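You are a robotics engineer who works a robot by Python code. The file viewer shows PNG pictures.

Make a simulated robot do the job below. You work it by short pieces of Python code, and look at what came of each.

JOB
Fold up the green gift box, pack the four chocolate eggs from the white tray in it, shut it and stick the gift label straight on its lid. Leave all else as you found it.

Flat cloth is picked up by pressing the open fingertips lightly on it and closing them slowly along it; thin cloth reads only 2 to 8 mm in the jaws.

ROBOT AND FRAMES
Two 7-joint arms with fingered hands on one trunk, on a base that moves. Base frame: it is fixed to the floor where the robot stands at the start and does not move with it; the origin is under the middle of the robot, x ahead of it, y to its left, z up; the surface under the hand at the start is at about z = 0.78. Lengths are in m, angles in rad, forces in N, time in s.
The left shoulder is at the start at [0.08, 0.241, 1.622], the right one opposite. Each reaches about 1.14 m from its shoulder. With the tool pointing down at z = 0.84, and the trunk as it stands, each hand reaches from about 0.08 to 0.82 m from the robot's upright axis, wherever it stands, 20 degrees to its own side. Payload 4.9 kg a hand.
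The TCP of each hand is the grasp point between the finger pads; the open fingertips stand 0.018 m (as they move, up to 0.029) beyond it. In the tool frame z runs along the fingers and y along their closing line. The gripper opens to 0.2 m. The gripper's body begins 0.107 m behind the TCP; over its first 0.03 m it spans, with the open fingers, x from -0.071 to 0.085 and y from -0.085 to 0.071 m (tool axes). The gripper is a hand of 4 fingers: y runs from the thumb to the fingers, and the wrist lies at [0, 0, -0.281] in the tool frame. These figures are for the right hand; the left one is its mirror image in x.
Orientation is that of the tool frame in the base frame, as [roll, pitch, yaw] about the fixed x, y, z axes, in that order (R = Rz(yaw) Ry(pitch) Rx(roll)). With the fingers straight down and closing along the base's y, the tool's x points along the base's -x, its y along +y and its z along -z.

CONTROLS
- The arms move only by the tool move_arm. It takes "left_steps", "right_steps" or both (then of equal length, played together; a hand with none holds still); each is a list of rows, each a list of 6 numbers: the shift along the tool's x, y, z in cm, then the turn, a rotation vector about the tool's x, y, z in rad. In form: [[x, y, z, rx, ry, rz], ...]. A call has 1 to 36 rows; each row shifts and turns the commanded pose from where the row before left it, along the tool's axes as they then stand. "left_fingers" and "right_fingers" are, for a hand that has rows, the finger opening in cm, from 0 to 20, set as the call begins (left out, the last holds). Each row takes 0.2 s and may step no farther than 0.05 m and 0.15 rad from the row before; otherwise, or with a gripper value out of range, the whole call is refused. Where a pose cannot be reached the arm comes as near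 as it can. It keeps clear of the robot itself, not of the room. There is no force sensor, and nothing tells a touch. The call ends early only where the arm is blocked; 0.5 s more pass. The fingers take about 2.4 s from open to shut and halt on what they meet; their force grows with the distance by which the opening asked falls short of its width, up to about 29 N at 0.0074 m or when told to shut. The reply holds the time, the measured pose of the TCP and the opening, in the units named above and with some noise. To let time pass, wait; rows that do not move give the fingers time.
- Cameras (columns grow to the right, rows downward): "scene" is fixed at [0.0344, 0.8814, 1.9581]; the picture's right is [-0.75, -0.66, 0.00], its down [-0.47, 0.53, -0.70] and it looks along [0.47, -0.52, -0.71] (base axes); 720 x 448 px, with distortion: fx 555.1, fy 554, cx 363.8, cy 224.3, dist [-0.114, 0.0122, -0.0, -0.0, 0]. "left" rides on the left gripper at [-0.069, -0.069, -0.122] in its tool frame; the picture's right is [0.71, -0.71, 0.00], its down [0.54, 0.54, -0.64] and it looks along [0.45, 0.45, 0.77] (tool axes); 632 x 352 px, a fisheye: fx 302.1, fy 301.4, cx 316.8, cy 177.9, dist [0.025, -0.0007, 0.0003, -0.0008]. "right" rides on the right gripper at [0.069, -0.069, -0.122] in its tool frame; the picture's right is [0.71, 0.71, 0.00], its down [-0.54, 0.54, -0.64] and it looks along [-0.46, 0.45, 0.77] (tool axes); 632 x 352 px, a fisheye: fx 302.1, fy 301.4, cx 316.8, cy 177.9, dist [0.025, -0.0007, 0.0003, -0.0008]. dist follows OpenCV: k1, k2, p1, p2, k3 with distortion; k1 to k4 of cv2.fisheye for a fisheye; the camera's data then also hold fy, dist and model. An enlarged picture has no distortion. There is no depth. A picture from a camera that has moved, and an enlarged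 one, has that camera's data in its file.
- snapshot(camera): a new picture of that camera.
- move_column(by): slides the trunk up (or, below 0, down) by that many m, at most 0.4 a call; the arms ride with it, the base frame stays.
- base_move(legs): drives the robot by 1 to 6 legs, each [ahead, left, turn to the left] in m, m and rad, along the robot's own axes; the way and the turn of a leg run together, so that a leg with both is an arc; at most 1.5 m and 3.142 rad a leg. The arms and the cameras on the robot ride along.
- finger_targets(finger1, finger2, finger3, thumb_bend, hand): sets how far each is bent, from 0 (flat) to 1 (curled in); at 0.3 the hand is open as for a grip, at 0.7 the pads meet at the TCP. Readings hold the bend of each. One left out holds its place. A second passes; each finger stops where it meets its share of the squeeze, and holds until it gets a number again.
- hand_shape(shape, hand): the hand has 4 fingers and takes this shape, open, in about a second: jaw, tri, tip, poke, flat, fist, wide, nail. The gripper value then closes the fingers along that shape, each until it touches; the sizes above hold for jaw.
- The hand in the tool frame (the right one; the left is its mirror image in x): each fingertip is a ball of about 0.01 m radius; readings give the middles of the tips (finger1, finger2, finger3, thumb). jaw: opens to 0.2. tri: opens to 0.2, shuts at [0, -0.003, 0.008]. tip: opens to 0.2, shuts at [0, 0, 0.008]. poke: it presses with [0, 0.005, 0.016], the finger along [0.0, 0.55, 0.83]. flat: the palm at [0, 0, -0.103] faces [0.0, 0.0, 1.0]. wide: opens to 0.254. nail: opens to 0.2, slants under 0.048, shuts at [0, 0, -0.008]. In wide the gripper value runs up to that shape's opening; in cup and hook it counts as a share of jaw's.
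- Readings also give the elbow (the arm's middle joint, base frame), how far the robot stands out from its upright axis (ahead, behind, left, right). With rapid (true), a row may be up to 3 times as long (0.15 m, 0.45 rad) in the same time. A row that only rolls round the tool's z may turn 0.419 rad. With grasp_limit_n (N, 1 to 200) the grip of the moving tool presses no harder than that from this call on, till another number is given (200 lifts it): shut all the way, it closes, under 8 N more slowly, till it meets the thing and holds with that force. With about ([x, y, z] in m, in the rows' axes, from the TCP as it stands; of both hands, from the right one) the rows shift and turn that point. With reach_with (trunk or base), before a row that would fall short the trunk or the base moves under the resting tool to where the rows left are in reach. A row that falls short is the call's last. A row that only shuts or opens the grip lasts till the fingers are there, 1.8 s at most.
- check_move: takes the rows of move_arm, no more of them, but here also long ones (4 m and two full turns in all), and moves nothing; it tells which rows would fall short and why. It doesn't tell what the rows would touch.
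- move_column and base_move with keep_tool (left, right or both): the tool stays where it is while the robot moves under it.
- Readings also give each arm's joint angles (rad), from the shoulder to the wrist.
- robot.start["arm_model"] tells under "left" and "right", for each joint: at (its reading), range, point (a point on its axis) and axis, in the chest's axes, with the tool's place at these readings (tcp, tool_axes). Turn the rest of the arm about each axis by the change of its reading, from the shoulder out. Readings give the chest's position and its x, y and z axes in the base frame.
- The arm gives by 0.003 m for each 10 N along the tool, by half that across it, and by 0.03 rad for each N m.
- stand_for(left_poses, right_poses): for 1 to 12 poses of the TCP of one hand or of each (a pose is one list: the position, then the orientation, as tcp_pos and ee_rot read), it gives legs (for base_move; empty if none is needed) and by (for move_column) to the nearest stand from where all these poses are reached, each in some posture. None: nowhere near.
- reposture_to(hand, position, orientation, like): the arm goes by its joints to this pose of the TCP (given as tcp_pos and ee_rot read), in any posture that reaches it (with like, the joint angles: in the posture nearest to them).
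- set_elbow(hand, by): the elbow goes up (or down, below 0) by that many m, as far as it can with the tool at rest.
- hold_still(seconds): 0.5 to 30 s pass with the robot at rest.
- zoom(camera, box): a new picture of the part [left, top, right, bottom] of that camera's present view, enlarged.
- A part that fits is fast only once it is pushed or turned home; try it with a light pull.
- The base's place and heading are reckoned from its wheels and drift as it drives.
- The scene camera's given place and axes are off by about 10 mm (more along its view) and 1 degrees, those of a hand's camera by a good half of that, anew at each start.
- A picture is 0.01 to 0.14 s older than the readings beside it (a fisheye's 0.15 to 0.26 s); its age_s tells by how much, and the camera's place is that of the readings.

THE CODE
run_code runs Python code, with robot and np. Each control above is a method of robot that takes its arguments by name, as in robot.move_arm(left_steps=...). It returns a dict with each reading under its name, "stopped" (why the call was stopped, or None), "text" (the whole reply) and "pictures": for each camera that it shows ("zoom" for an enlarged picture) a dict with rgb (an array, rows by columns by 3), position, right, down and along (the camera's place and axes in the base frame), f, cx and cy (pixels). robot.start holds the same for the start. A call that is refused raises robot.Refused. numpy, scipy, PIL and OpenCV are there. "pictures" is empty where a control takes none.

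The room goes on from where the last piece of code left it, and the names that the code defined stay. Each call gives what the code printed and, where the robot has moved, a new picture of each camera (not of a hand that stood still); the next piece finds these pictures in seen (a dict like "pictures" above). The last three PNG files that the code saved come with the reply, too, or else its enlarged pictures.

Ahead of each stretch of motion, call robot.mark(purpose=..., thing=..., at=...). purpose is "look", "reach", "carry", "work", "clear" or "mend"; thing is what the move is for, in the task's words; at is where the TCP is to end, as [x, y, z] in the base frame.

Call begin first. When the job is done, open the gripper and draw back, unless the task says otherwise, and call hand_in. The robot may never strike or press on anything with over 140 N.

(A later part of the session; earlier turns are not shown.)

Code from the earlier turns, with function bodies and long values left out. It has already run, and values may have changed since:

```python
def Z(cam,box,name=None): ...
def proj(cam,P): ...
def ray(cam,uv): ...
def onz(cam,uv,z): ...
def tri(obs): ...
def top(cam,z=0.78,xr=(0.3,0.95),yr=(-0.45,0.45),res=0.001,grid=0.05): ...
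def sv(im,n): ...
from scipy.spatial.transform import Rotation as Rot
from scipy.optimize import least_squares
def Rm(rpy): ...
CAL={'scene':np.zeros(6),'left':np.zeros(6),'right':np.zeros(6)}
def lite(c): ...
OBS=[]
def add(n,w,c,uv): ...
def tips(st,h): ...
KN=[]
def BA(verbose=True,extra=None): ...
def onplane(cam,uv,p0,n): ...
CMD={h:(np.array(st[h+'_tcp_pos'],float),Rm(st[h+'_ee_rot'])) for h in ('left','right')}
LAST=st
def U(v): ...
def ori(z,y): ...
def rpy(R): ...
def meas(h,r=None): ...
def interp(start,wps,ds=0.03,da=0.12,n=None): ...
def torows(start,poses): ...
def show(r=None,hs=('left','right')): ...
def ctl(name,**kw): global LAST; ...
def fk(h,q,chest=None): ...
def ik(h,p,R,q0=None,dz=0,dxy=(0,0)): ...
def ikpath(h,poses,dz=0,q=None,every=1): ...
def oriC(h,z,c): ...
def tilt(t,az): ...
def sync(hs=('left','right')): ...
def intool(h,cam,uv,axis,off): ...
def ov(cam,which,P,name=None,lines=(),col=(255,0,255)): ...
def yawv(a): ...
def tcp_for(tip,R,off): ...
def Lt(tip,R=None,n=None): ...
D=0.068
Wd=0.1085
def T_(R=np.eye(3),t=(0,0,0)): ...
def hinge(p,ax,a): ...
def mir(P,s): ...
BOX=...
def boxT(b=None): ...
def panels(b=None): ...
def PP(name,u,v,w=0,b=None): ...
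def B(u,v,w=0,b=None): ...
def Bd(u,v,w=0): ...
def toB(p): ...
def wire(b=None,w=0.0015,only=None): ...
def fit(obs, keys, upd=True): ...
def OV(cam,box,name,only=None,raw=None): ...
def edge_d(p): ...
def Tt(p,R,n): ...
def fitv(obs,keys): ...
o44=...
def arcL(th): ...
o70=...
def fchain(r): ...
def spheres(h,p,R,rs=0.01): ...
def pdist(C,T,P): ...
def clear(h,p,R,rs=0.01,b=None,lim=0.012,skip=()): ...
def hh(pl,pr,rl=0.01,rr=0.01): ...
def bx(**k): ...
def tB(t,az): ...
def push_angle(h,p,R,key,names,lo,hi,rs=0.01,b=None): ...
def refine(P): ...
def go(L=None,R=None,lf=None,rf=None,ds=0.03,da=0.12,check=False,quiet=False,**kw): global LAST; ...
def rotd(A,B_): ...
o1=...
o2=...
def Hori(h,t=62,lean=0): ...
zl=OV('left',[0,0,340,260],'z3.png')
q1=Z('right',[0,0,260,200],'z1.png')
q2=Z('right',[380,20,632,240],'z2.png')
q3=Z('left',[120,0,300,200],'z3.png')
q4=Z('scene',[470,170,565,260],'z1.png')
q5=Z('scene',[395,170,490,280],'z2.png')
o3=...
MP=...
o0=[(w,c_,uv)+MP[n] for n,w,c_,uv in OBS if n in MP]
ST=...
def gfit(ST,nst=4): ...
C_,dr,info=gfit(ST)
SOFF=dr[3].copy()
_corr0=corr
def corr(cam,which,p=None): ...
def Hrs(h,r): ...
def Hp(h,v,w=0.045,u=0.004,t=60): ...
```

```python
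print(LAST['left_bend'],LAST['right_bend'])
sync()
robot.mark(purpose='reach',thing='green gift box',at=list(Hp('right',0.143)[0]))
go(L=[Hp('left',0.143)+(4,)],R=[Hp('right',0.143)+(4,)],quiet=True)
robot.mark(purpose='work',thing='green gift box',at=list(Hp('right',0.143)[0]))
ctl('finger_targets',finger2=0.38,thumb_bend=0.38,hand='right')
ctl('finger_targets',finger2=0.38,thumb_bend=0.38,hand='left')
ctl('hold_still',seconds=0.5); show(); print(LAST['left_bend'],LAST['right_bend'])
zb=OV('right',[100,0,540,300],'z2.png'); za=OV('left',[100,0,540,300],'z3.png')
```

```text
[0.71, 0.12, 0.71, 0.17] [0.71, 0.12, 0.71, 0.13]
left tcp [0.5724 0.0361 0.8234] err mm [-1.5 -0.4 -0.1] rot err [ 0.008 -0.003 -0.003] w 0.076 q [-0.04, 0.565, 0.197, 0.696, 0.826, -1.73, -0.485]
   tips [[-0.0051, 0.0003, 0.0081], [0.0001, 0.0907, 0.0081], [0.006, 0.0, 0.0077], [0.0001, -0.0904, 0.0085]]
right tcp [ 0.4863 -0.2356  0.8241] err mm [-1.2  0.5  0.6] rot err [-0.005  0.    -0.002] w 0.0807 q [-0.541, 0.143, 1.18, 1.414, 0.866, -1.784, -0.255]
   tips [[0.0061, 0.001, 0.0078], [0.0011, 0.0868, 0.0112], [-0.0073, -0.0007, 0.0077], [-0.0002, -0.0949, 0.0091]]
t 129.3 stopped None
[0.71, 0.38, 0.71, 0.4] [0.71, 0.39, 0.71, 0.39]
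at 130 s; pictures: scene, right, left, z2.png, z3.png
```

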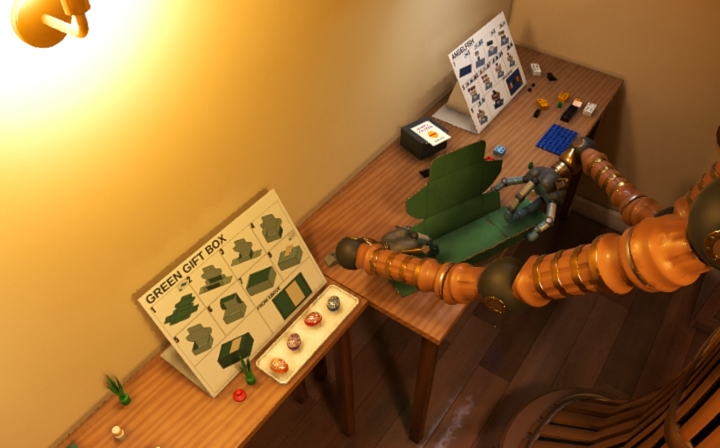

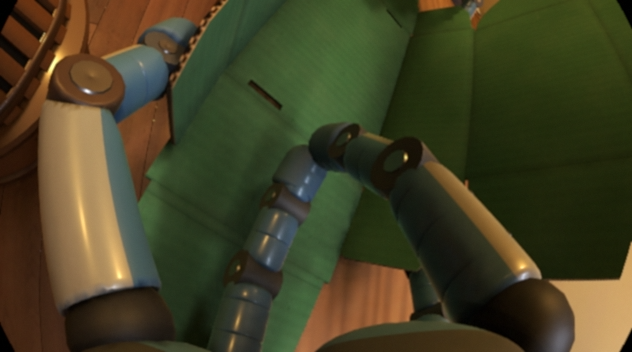

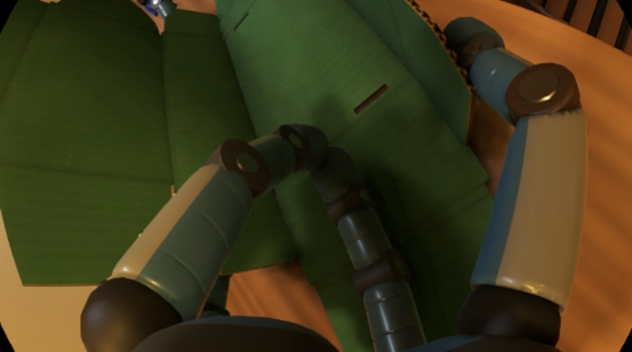

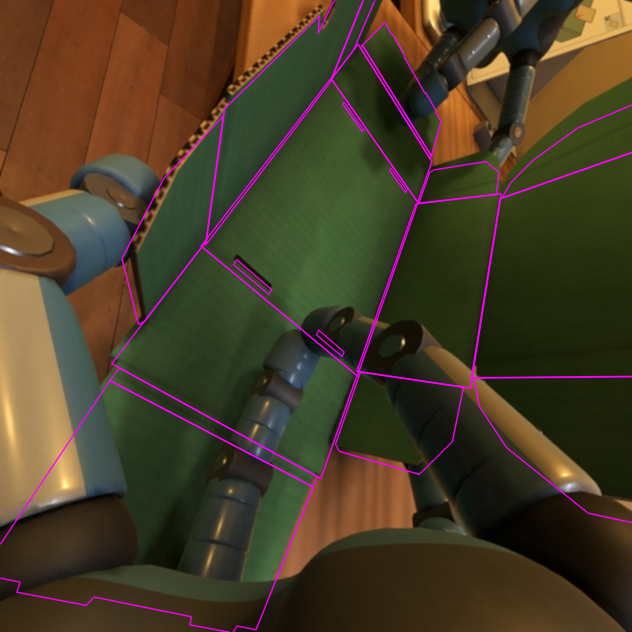

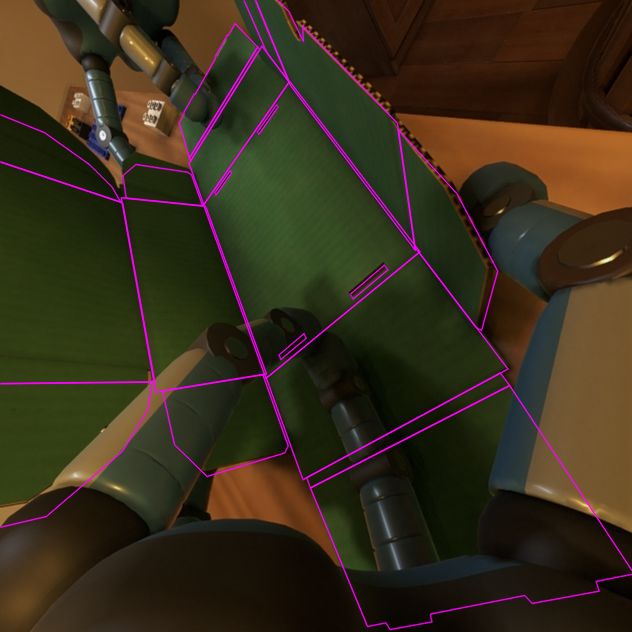

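```python
b0=dict(BOX); b1=bx(x=0.470,y=-0.095,yaw=5.7); Lp=[];Rp=[]
for t in np.linspace(0,1,9)[1:]:
    BOX.update({k:b0[k]*(1-t)+b1[k]*t for k in ('x','y','yaw')}); Lp.append(Hp('left',0.143)+(1,)); Rp.append(Hp('right',0.143)+(1,))
robot.mark(purpose='mend',thing='green gift box',at=list(Rp[-1][0]))
go(L=Lp,R=Rp)
BOX.update(front=78,back=76)
zc=OV('scene',[390,130,610,340],'z1.png'); zb=OV('right',[100,0,540,300],'z2.png'); za=OV('left',[100,0,540,300],'z3.png')
```

```text
left tcp [0.4588 0.0451 0.8222] err mm [-1.  -2.6 -1.3] rot err [ 0.005 -0.002  0.001] w 0.0759 q [-0.173, -0.005, 0.278, 1.487, 1.045, -1.527, -0.084]
   tips [[-0.0051, 0.0003, 0.0081], [0.0003, 0.0892, 0.0064], [0.006, 0.0, 0.0077], [0.001, -0.0909, 0.0076]]
right tcp [ 0.4895 -0.2354  0.8216] err mm [ 1.3  1.5 -1.9] rot err [-0.002  0.002 -0.001] w 0.0761 q [0.03, 0.346, 0.6, 1.091, 0.66, -2.016, -0.543]
   tips [[0.0061, 0.001, 0.0078], [0.0002, 0.0904, 0.0074], [-0.0073, -0.0007, 0.0077], [0.0006, -0.0913, 0.0084]]
t 132.1 stopped None
at 132 s; pictures: scene, right, left, z1.png, z2.png, z3.png
```

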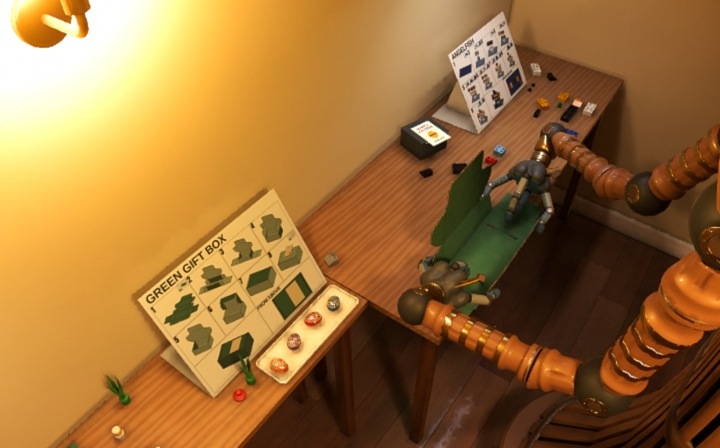

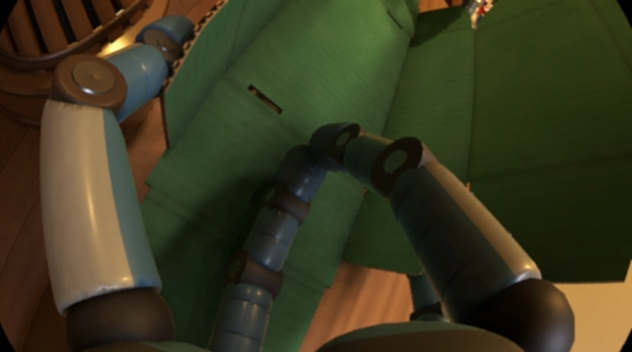

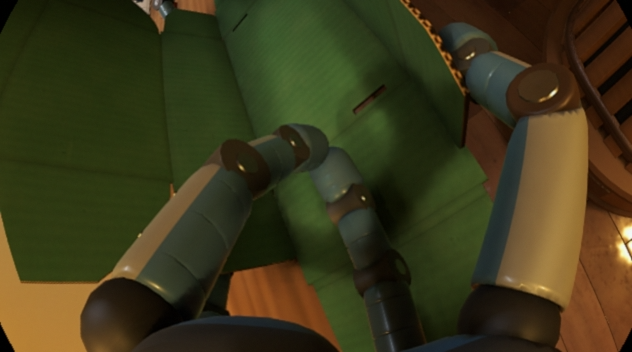

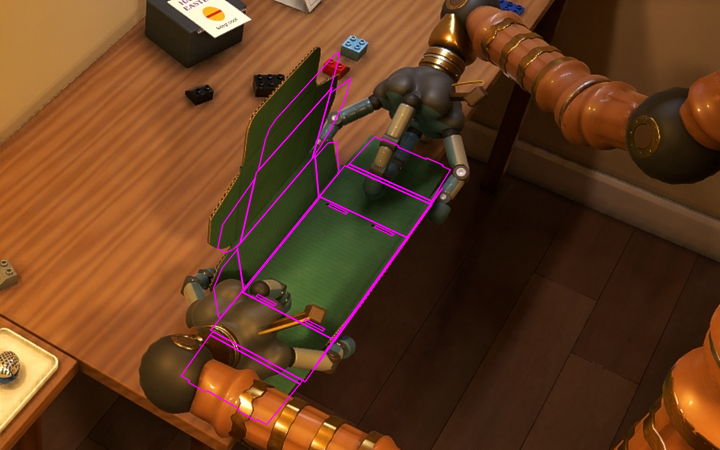

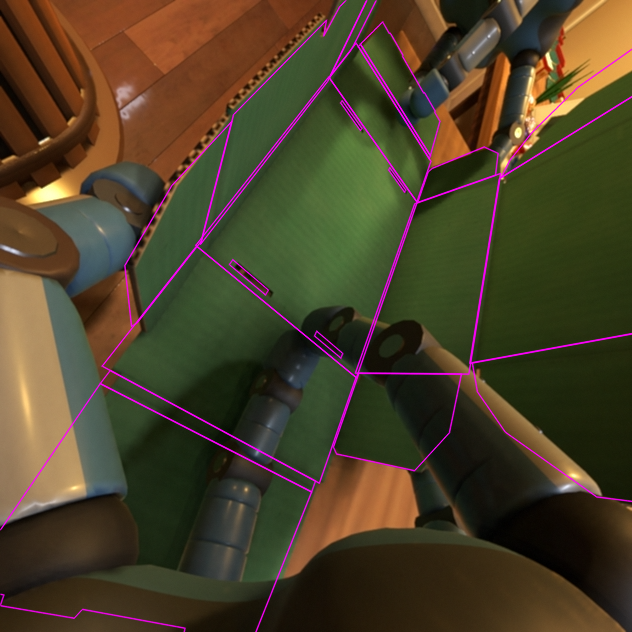

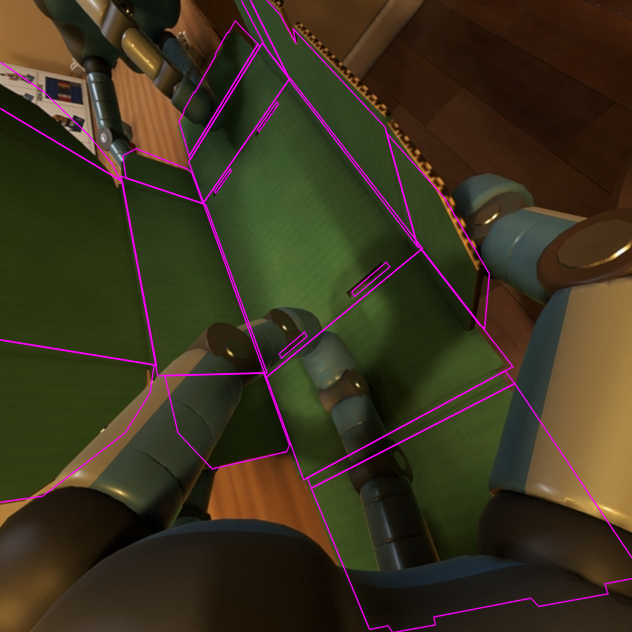

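```python
BOX.update(x=0.471)
def Hq(h,v,w=0.033,t=52): return Hp(h,v,w=w,u=0.002,t=t)
print(clear('left',*Hq('left',0.156),rs=Hrs('left',0.09)))
robot.mark(purpose='work',thing='green gift box',at=list(Hq('right',0.156)[0]))
go(L=[Hq('left',0.156)+(3,)],R=[Hq('right',0.156)+(3,)],quiet=True)
ctl('finger_targets',finger2=0.47,thumb_bend=0.47,hand='right')
ctl('finger_targets',finger2=0.56,thumb_bend=0.56,hand='left')
ctl('finger_targets',finger2=0.56,thumb_bend=0.56,hand='right'); show()
BOX.update(front=95,back=88,eFL=35,eFR=35,eBL=40,eBR=40)
zc=OV('scene',[410,150,580,330],'z1.png'); zb=OV('right',[100,0,540,300],'z2.png'); za=OV('left',[100,0,540,300],'z3.png')
```

```text
{'eBL': (-1, 'f2.1'), 'eFL': (-4, 'f4.1'), 'sL': (6, 'f3.2'), 'aL': (6, 'f3.1'), 'bL': (6, 'f3.1'), 'table': (9, 'f3.2')}
left tcp [0.4567 0.0574 0.8097] err mm [-0.8 -3.  -1.8] rot err [ 0.004 -0.005  0.   ] w 0.0307 q [-0.183, -0.017, 0.264, 1.546, 0.911, -1.527, -0.028]
   tips [[-0.0051, 0.0003, 0.0081], [0.0014, 0.038, 0.0043], [0.006, 0.0, 0.0077], [-0.0001, -0.0454, 0.0078]]
right tcp [ 0.4882 -0.2481  0.8105] err mm [-0.3  1.9 -1. ] rot err [-0.002  0.005 -0.001] w 0.0341 q [0.01, 0.307, 0.569, 1.189, 0.592, -1.974, -0.52]
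   tips [[0.0061, 0.001, 0.0078], [0.0002, 0.054, 0.0107], [-0.0073, -0.0007, 0.0077], [-0.0001, -0.0485, 0.0095]]
t 136.8 stopped None
at 137 s; pictures: scene, right, left, z1.png, z2.png, z3.png
```

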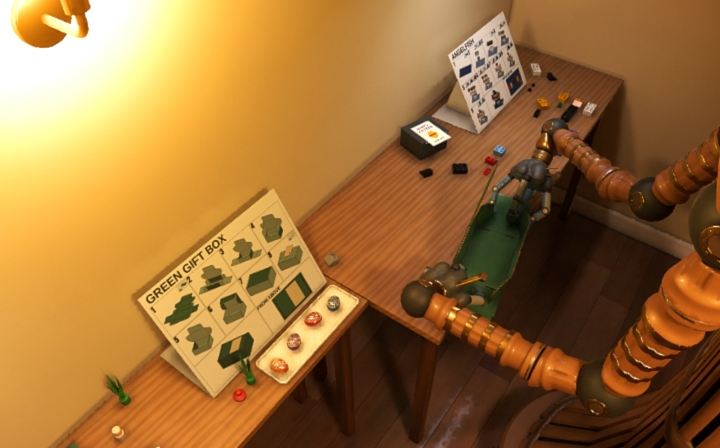

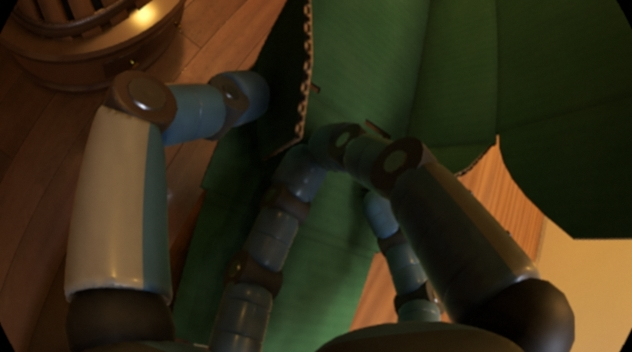

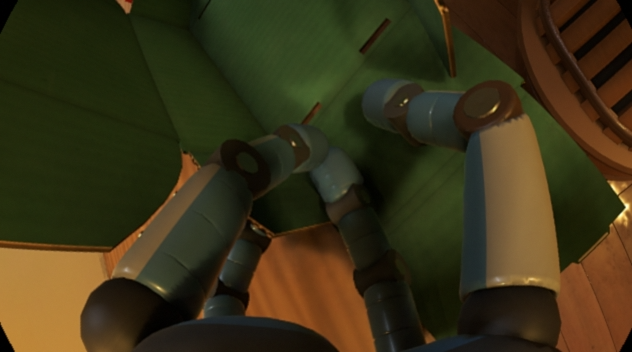

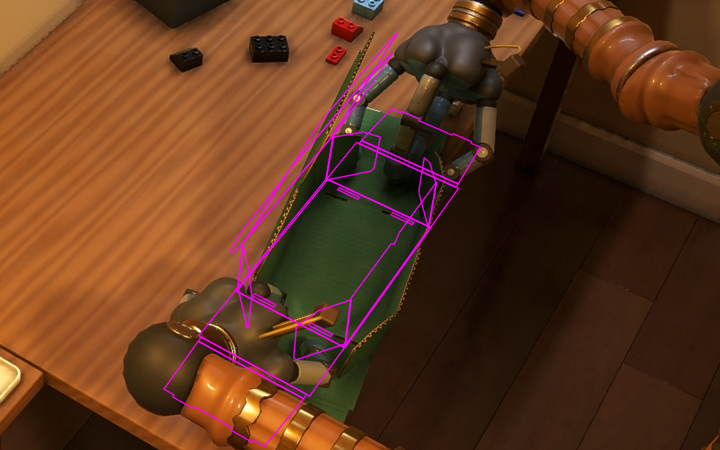

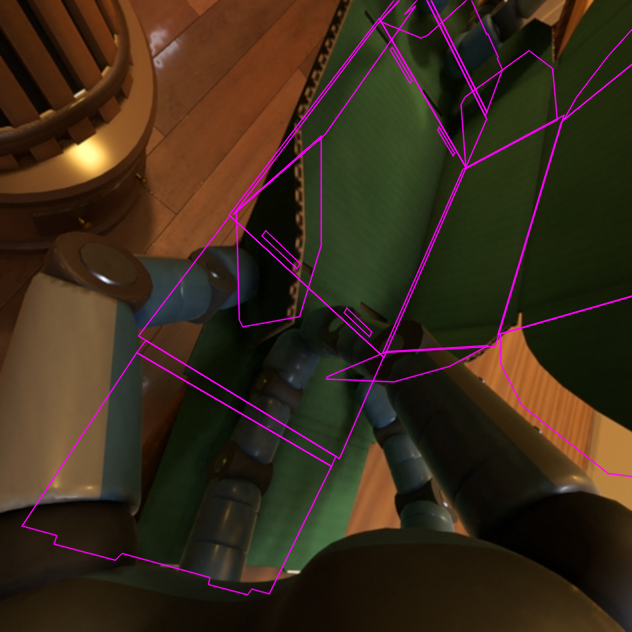

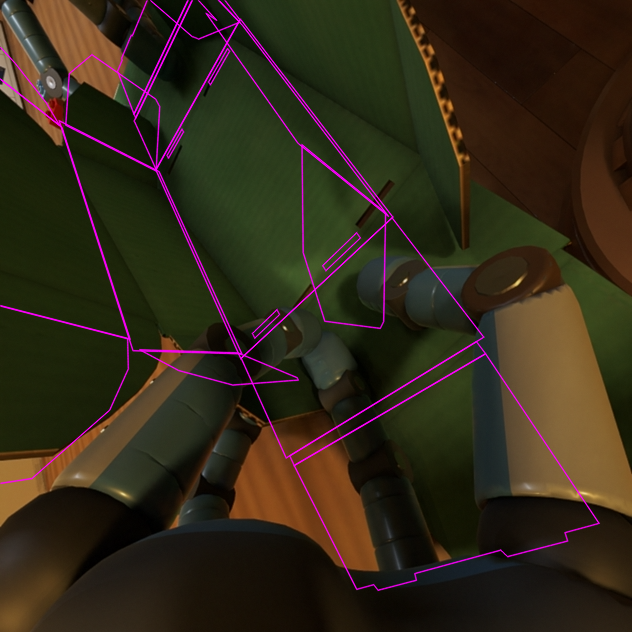

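```python
zc=Z('scene',[440,190,560,330],'z1.png'); zb=Z('right',[180,0,520,240],'z2.png'); za=Z('left',[160,0,560,260],'z3.png')
```

```text
at 137 s; pictures: z1.png, z2.png, z3.png
```

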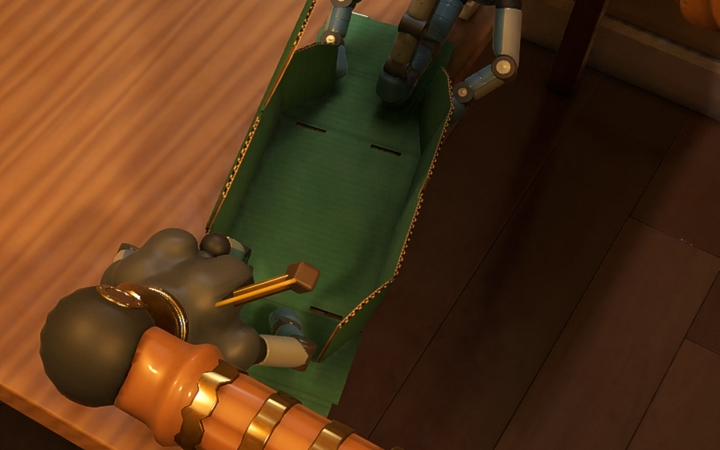

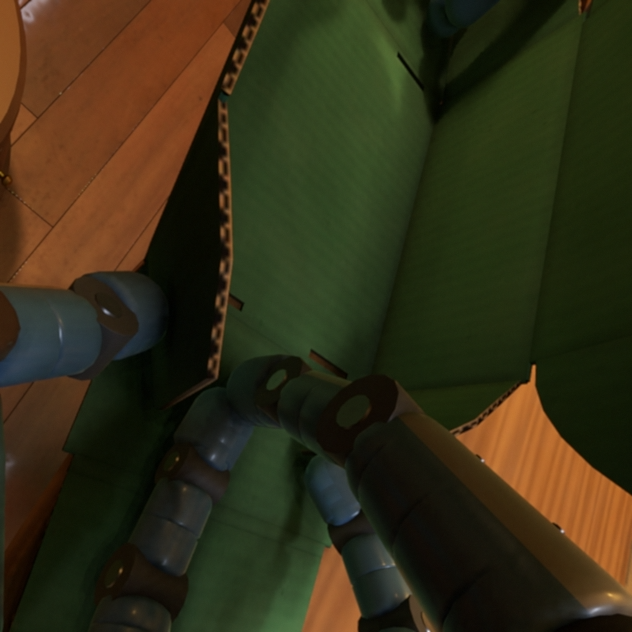

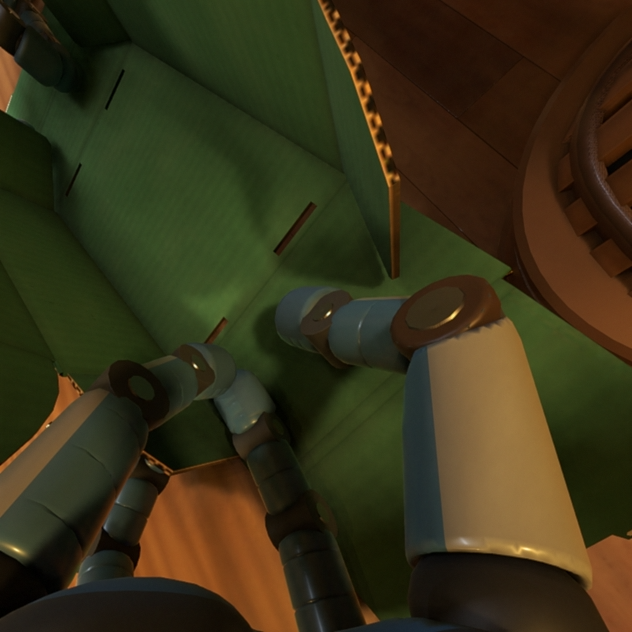

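```python
BOX.update(x=0.462,y=-0.10,yaw=16,front=88,back=88,eFL=28,eFR=30,eBL=25,eBR=35)
o=[('scene',zc,(312,127),'base',(.035,-.1019)),('scene',zc,(385,151),'base',(-.035,-.1019)),('scene',zc,(326,314),'base',(-.035,.1019)),
('left',za,(295,228),'base',(-.035,.1019)),('left',za,(116,90),'base',(-.035,-.1019)),('left',za,(74,180),'base',(.035,-.1019)),('left',za,(512,270),'sL',(-.0675,.187)),('left',za,(394,180),'eFL',(-.126,.167,0)),('left',za,(395,274),'eFL',(-.075,.167,0)),('left',za,(57,371),'lid',(.1465,.0975)),('left',za,(173,472),'eBL',(.126,.167,0)),
('right',zb,(411,71),'base',(.035,.1019)),('right',zb,(213,374),'eFR',(-.126,-.167,0)),('right',zb,(226,93),'front',(-.1435,-.1052,0)),('right',zb,(534,365),'lid',(.1465,-.0975)),('right',zb,(64,449),'sR',(-.0675,-.187)),('scene',zc,(337,46),'eBR',(.126,-.167,0)),('scene',zc,(393,280),'front',(-.1435,.1052,0))]
fit(o,['x','y','yaw','front','back','eFL','eFR','eBL','eBR'])
ov(zc,'scene',[],'z1.png',wire()); ov(zb,'right',[],'z2.png',wire()); ov(za,'left',[],'z3.png',wire())
for h in ('left','right'): print(h,np.round([toB(p) for p in tips(LAST,h)],3))
for q in [(-D,Wd),(-D,-Wd),(0,0)]: print(q,round(edge_d(B(*q)),4))
```

```text
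{'x': 0.46, 'y': -0.0906, 'yaw': 17.0676, 'front': 79.5227, 'back': 84.7073, 'eFL': 26.9896, 'eFR': 24.8456, 'eBL': 10.5417, 'eBR': 38.4552} res mm [ 2.3 -2.3  4.  -3.1  1.6 -4.1  2.   3.1 -2.   0.8 -0.8  2.1  3.2  2.   2.2  4.7  1.7  4.2  0.3  1.9  3.8  1.9 -1.9 -0.4  0.   1.4 -3.8  2.3 -1.9  1.   1.6
  1.4  3.1 -3.4  4.6 -3.8]
left [[ 0.039  0.133  0.03 ]
 [ 0.077  0.132  0.028]
 [ 0.04   0.14   0.022]
 [-0.005  0.145  0.026]]
right [[-0.016 -0.149  0.032]
 [ 0.035 -0.161  0.025]
 [-0.02  -0.157  0.022]
 [-0.065 -0.142  0.026]]
(-0.068, 0.1085) -0.0645
(-0.068, -0.1085) -0.0217
(0, 0) 0.0236
at 137 s; pictures: z1.png, z2.png, z3.png
```

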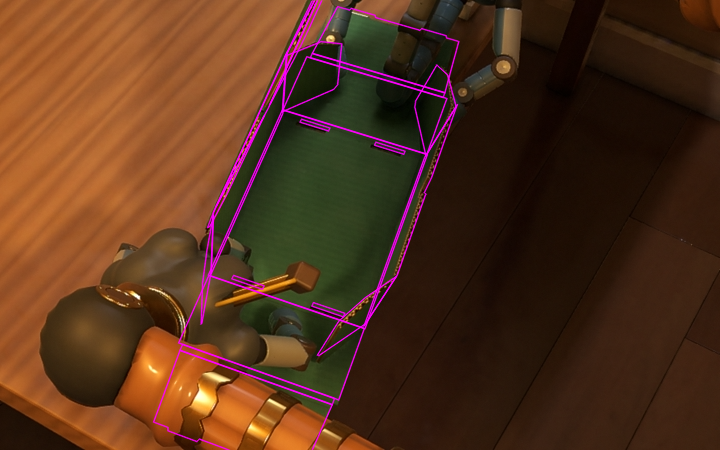

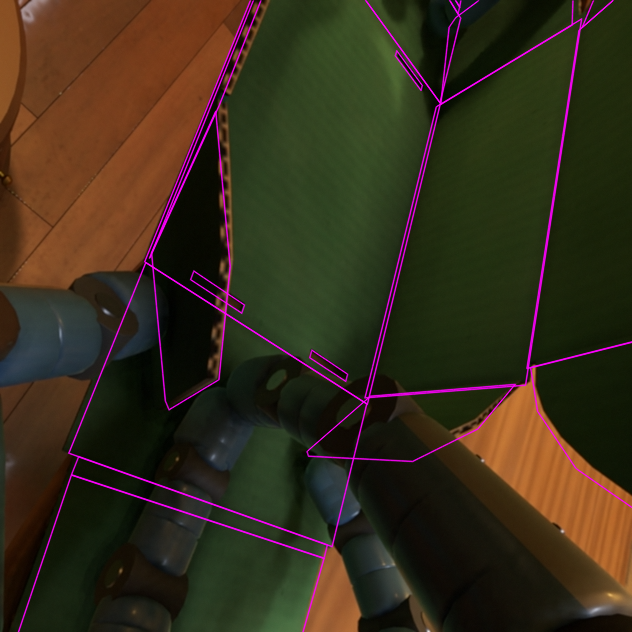

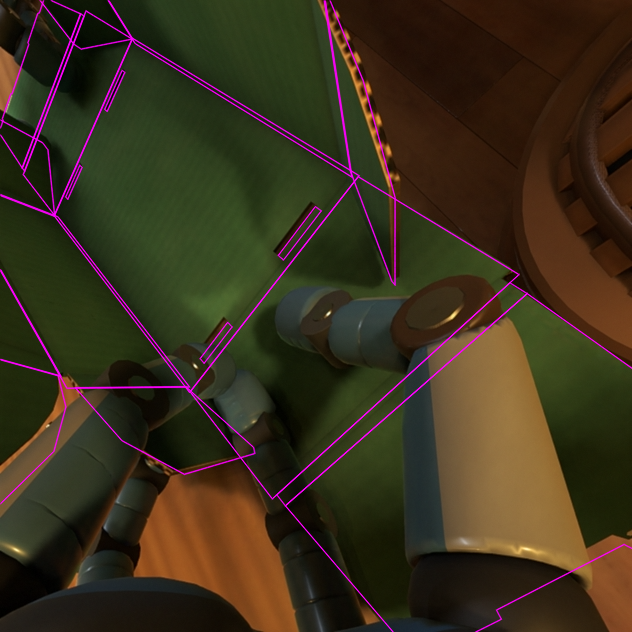

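```python
robot.mark(purpose='mend',thing='green gift box',at=list(CMD['left'][0]+Bd(0,0.04,0.01)))
ctl('finger_targets',finger2=0.13,thumb_bend=0.17,hand='right')
go(L=[(CMD['left'][0]+Bd(0.004,0.045,0.012),None,3)],quiet=True)
ctl('finger_targets',finger2=0.13,thumb_bend=0.17,hand='left')
ctl('hold_still',seconds=1.0); show()
zc=Z('scene',[440,190,560,330],'z1.png'); zb=Z('right',[180,0,520,240],'z2.png'); za=Z('left',[160,0,560,260],'z3.png')
```

```text
left tcp [0.4494 0.1038 0.8214] err mm [ 1.3 -0.8 -2.1] rot err [ 0.004 -0.004 -0.002] w 0.1215 q [-0.131, -0.023, 0.312, 1.58, 0.911, -1.623, -0.068]
   tips [[-0.0051, 0.0003, 0.0081], [0.0004, 0.1296, -0.0037], [0.006, 0.0, 0.0077], [0.0004, -0.135, -0.0046]]
right tcp [ 0.4882 -0.248   0.8106] err mm [-0.3  2.  -0.9] rot err [-0.002  0.006 -0.002] w 0.1228 q [0.01, 0.309, 0.569, 1.189, 0.59, -1.974, -0.52]
   tips [[0.0061, 0.001, 0.0078], [-0.0001, 0.1352, -0.0071], [-0.0073, -0.0007, 0.0077], [0.0003, -0.1364, -0.0064]]
t 141.5 stopped None
at 141 s; pictures: scene, right, left, z1.png, z2.png, z3.png
```

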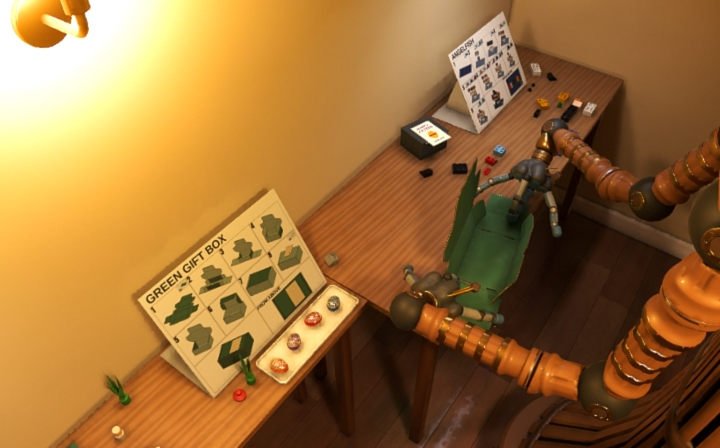

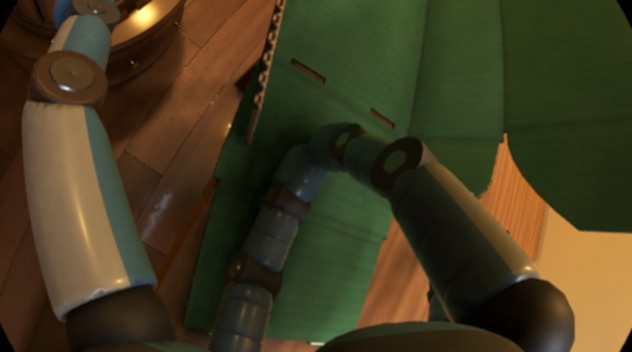

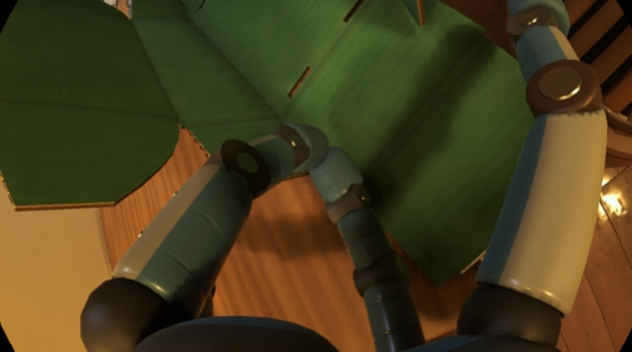

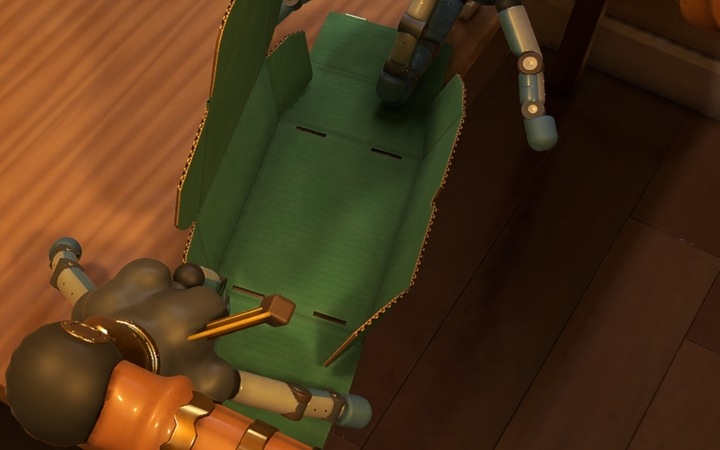

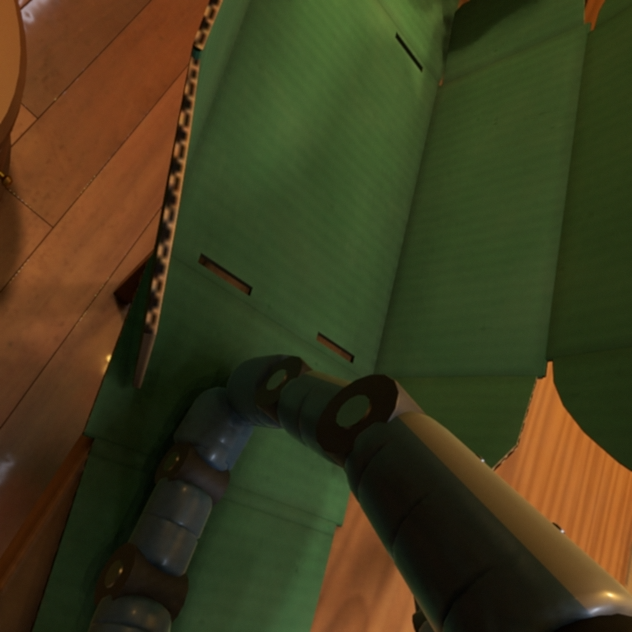

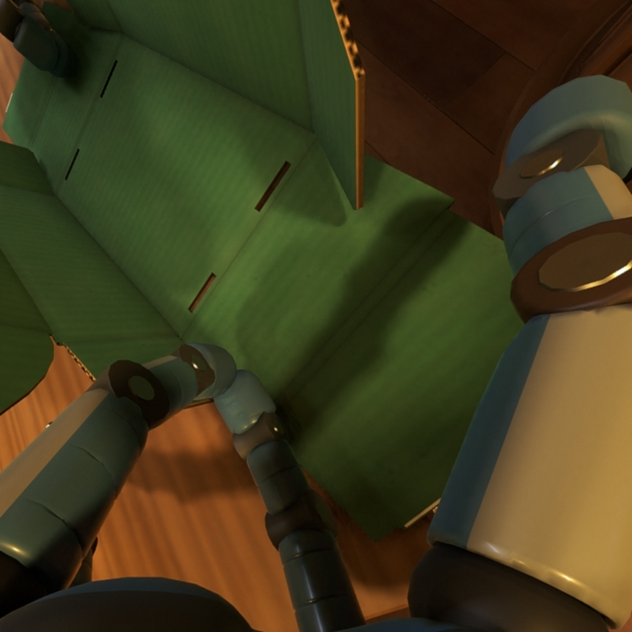

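```python
BOX.update(front=73,back=66,eFL=27,eFR=8,eBL=3,eBR=18)
o=[('scene',zc,(311,132),'base',(.035,-.1019)),('scene',zc,(386,154),'base',(-.035,-.1019)),('scene',zc,(329,318),'base',(-.035,.1019)),('scene',zc,(303,31),'eBR',(.126,-.167,0)),('scene',zc,(458,75),'eFR',(-.126,-.167,0)),('scene',zc,(413,284),'front',(-.1435,.1052,0)),
('left',za,(273,186),'base',(-.035,.1019)),('left',za,(202,293),'base',(.035,.1019)),('left',za,(109,79),'base',(-.035,-.1019)),('left',za,(454,200),'sL',(-.0675,.187)),('left',za,(360,75),'eFL',(-.126,.167,0)),('left',za,(359,207),'eFL',(-.075,.167,0)),('left',za,(52,336),'lid',(.1465,.0975)),('left',za,(375,544),'bL',(.06,.269)),
('right',zb,(409,52),'base',(.035,.1019)),('right',zb,(225,274),'base',(-.035,-.1019)),('right',zb,(336,347),'base',(.035,-.1019)),('right',zb,(149,333),'eFR',(-.126,-.167,0)),('right',zb,(199,49),'front',(-.1435,-.1052,0)),('right',zb,(549,361),'lid',(.1465,-.0975)),('right',zb,(84,433),'sR',(-.0675,-.187))]
fit(o,['x','y','yaw','front','back','eFL','eFR','eBR'])
bc=dict(BOX); BOX.update(x=0.472,y=-0.095,yaw=5.7)
PL=Hp('left',0.118,w=0.045,u=0.002,t=56); PR=Hp('right',0.118,w=0.045,u=0.002,t=56); bt=dict(BOX); BOX.update(bc)
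print(clear('left',*PL,rs=Hrs('left',0.133)),clear('right',*PR,rs=Hrs('right',0.135)))
```

```text
{'x': 0.4548, 'y': -0.0833, 'yaw': 18.7457, 'front': 72.4712, 'back': 73.3924, 'eFL': 25.0613, 'eFR': 11.089, 'eBR': 15.7125} res mm [ 0.4 -0.6  0.9 -0.8  2.8 -0.  -0.2  0.8 -0.2 -0.6  1.4  3.7  0.2  2.3  0.7  1.5 -1.7  0.4  0.8  1.7  1.8  5.   1.9  1.4  1.6  0.7  2.1  0.2 -2.4  0.1 -0.6
  1.9 -1.4  1.4 -0.8  2.1 -4.3  3.5 -3.6  0.1 -0.4  1.9]
{'eBL': (2, 'f3.0'), 'eFL': (-14, 'f4.1'), 'wL': (5, 'lobe')} {}
at 141 s; pictures: none, as the robot has not moved
```

```python
def Hw(h,yaw,t): return ori(tilt(t,yaw+(-90 if h=='left' else 90)),yawv(yaw))
PL0=(B(0.002,0.122,0.045),Hw('left',16,56)); PR0=(B(0.004,-0.122,0.045),Hw('right',9,56))
print(clear('left',*PL0,rs=Hrs('left',0.133)),clear('right',*PR0,rs=Hrs('right',0.135)))
robot.mark(purpose='mend',thing='green gift box',at=list(PR[0]))
go(L=[(B(0.002,0.18,0.045),PL0[1],3),PL0+(3,)],R=[(B(0.004,-0.16,0.042),PR0[1],3),PR0+(3,)],quiet=True)
ctl('finger_targets',finger2=0.385,thumb_bend=0.385,hand='right')
ctl('finger_targets',finger2=0.385,thumb_bend=0.385,hand='left')
BOX.update(x=0.474,y=-0.095,yaw=5.7)
PL=Hp('left',0.122,w=0.045,u=0.002,t=60); PR=Hp('right',0.122,w=0.045,u=0.002,t=60)
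go(L=[PL0+(2,),PL+(6,)],R=[PR0+(2,),PR+(6,)])
BOX.update(front=78,back=78,eBL=3)
zc=OV('scene',[430,190,570,330],'z1.png'); zb=OV('right',[180,0,520,240],'z2.png'); za=OV('left',[160,0,560,260],'z3.png')
```

```text
{} {'eFR': (10, 'f4.0')}
left tcp [0.4624 0.0271 0.8235] err mm [-1.5  0.5  0. ] rot err [ 0.001 -0.005 -0.006] w 0.0732 q [-0.15, -0.002, 0.215, 1.485, 1.051, -1.497, -0.066]
   tips [[-0.0051, 0.0003, 0.0081], [0.0004, 0.0901, 0.0085], [0.006, 0.0, 0.0077], [-0.0003, -0.0872, 0.0084]]
right tcp [ 0.4885 -0.214   0.8242] err mm [0.4 2.2 0.7] rot err [-0.001  0.006 -0.003] w 0.0756 q [-0.017, 0.318, 0.597, 1.131, 0.702, -1.997, -0.496]
   tips [[0.0061, 0.001, 0.0078], [-0.0002, 0.0909, 0.0092], [-0.0073, -0.0007, 0.0077], [0.0004, -0.0907, 0.0083]]
t 147.9 stopped None
at 148 s; pictures: scene, right, left, z1.png, z2.png, z3.png
```

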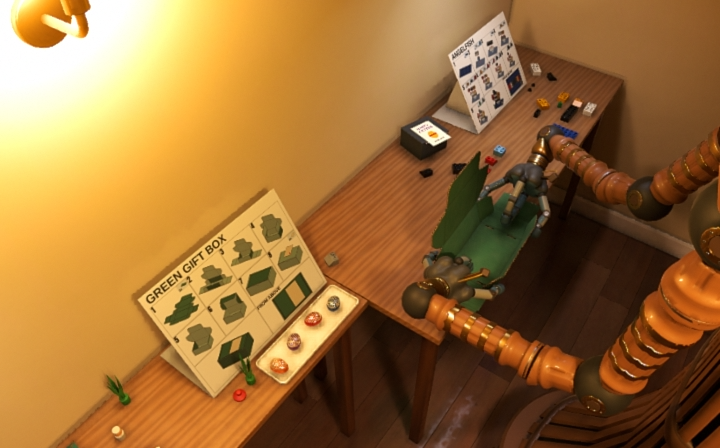

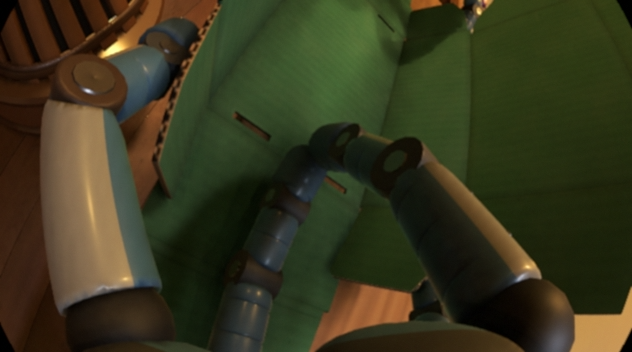

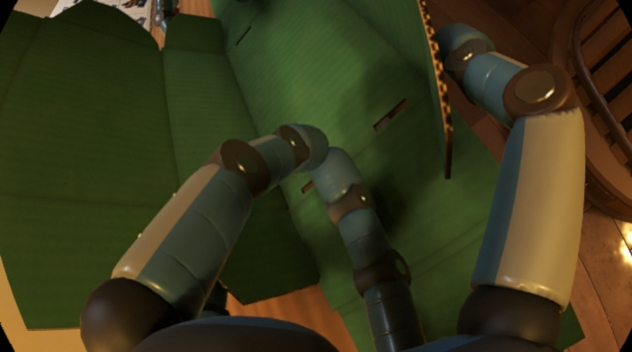

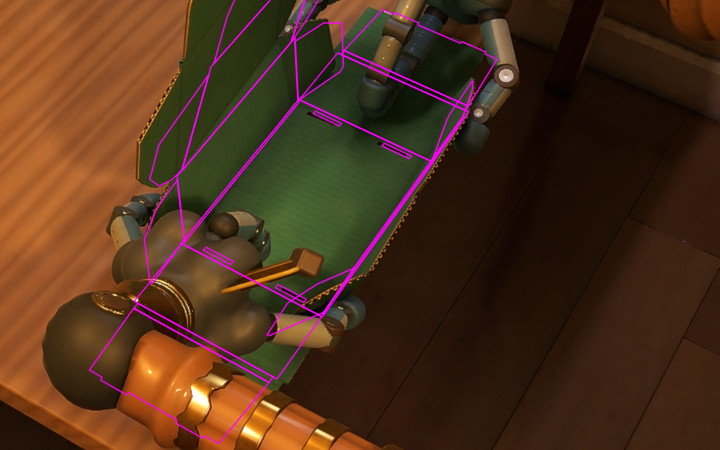

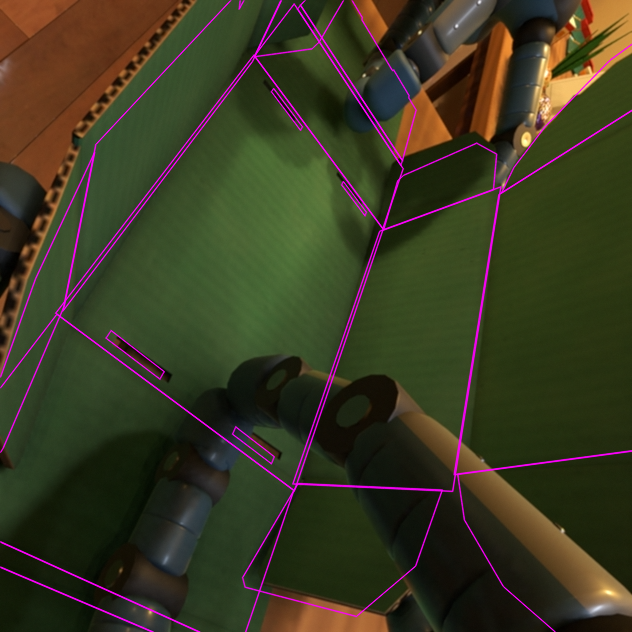

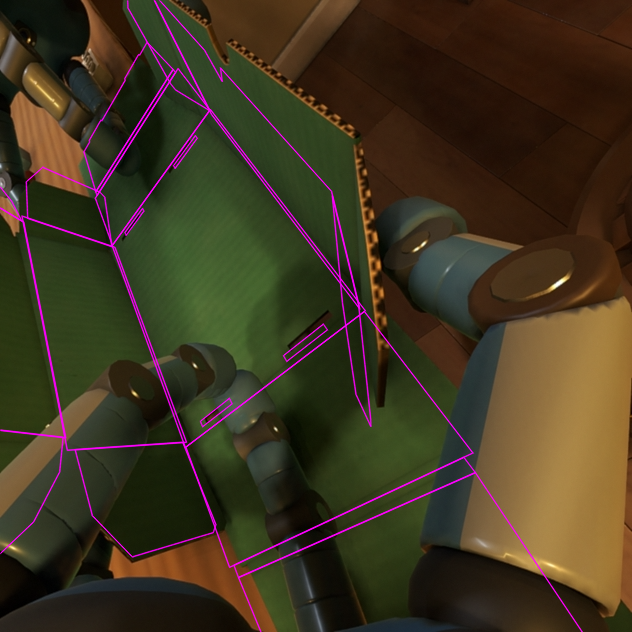

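```python
fit([('scene',zc,(322,118),'base',(.035,-.1019)),('scene',zc,(391,149),'base',(-.035,-.1019)),('right',zb,(142,358),'base',(-.035,-.1019)),('right',zb,(281,104),'base',(-.035,.1019)),('left',za,(308,329),'base',(-.035,.1019)),('left',za,(132,226),'base',(.035,-.1019))],['x','y','yaw'])
def Hq(h,v,w=0.0335,t=60): return Hp(h,v,w=w,u=0.001,t=t)
print(clear('left',*Hq('left',0.143),rs=Hrs('left',0.09)))
robot.mark(purpose='reach',thing='green gift box',at=list(Hq('right',0.143)[0]))
go(L=[Hq('left',0.143,0.04)+(2,),Hq('left',0.143,0.031)+(3,)],R=[Hq('right',0.143,0.04)+(2,),Hq('right',0.143,0.031)+(3,)]);
```

```text
{'x': 0.4732, 'y': -0.0949, 'yaw': 8.2257} res mm [ 0.2 -0.5  1.8 -1.1 -0.1  2.1 -0.4 -0.8  1.5  3.2 -0.2  0.1]
{'eBL': (0, 'f2.1'), 'sL': (1, 'f3.1'), 'aL': (0, 'f3.1'), 'bL': (-2, 'f3.0'), 'table': (1, 'f3.0')}
left tcp [0.4534 0.048  0.8085] err mm [-0.4  1.2 -1. ] rot err [ 0.006 -0.001 -0.009] w 0.0752 q [-0.129, -0.035, 0.232, 1.485, 1.056, -1.478, -0.091]
   tips [[-0.0051, 0.0003, 0.0081], [0.0004, 0.0901, 0.0085], [0.006, 0.0, 0.0077], [0.0004, -0.0899, 0.0076]]
right tcp [ 0.4963 -0.2361  0.81  ] err mm [1.6 0.2 0.5] rot err [-0.002 -0.    -0.005] w 0.0756 q [0.073, 0.394, 0.564, 0.984, 0.611, -1.995, -0.607]
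   tips [[0.0061, 0.001, 0.0078], [0.0003, 0.0908, 0.0077], [-0.0073, -0.0007, 0.0077], [0.0004, -0.0907, 0.0083]]
t 149.6 stopped None
at 150 s; pictures: scene, right, left
```

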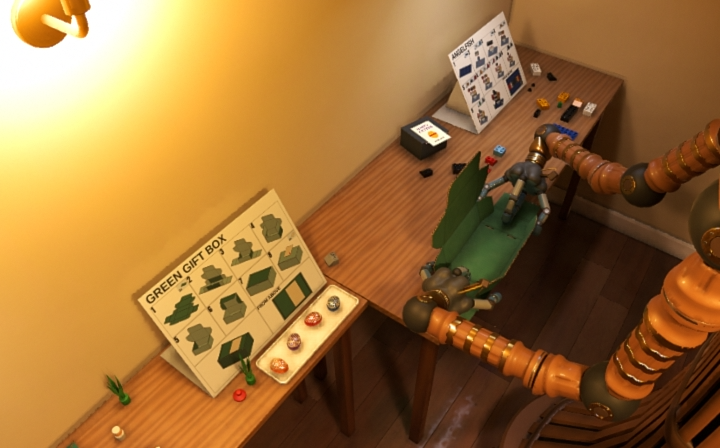

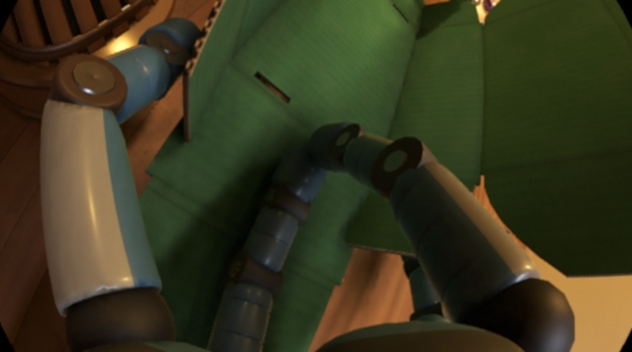

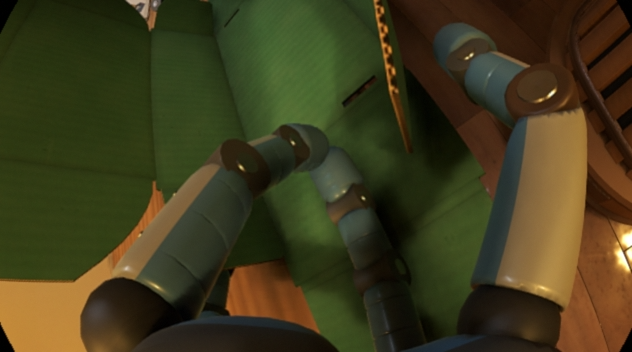

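```python
go(L=[Hq('left',0.143,0.025)+(2,)],R=[Hq('right',0.143,0.025)+(2,)]);
```

```text
left tcp [0.4548 0.0471 0.8074] err mm [1.  0.3 3.9] rot err [ 0.018 -0.003 -0.006] w 0.0751 q [-0.133, -0.031, 0.229, 1.482, 1.044, -1.471, -0.087]
   tips [[-0.0066, 0.0002, 0.0092], [0.0004, 0.0901, 0.0085], [0.0039, -0.0013, 0.0077], [0.0004, -0.0899, 0.0076]]
right tcp [ 0.4959 -0.2349  0.8074] err mm [1.2 1.4 3.9] rot err [-0.017 -0.004 -0.003] w 0.0759 q [0.075, 0.396, 0.557, 0.979, 0.6, -1.984, -0.613]
   tips [[0.007, 0.0011, 0.0088], [0.0003, 0.0908, 0.0077], [-0.005, -0.0004, 0.0079], [0.0004, -0.0907, 0.0083]]
t 150.3 stopped None
at 150 s; pictures: scene
```

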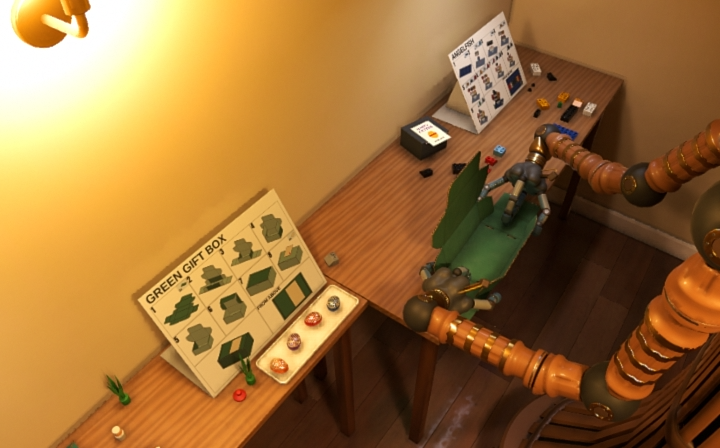

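```python
robot.mark(purpose='work',thing='green gift box',at=list(Hq('right',0.143,0.025)[0]))
ctl('finger_targets',finger2=0.535,thumb_bend=0.535,hand='right')
ctl('finger_targets',finger2=0.535,thumb_bend=0.535,hand='left'); show()
BOX.update(front=85,back=85,eFL=42,eFR=42,eBL=42,eBR=42)
zc=OV('scene',[430,190,570,330],'z1.png'); zb=Z('right',[180,0,520,240],'z2.png'); za=Z('left',[160,0,560,260],'z3.png')
```

```text
left tcp [0.4539 0.0485 0.8064] err mm [0.1 1.7 2.9] rot err [ 0.022 -0.001 -0.002] w 0.0363 q [-0.133, -0.033, 0.229, 1.485, 1.042, -1.47, -0.082]
   tips [[-0.0059, -0.0008, 0.0086], [0.0002, 0.0506, 0.0068], [0.0039, -0.0013, 0.0077], [-0.001, -0.0524, 0.0086]]
right tcp [ 0.4962 -0.235   0.8071] err mm [1.5 1.3 3.6] rot err [-0.018 -0.002 -0.002] w 0.0309 q [0.073, 0.394, 0.559, 0.984, 0.6, -1.984, -0.607]
   tips [[0.0072, 0.0, 0.0092], [-0.001, 0.0478, 0.0061], [-0.0052, -0.0003, 0.008], [-0.0012, -0.0448, 0.0082]]
t 152.7 stopped None
at 153 s; pictures: scene, right, left, z1.png, z2.png, z3.png
```

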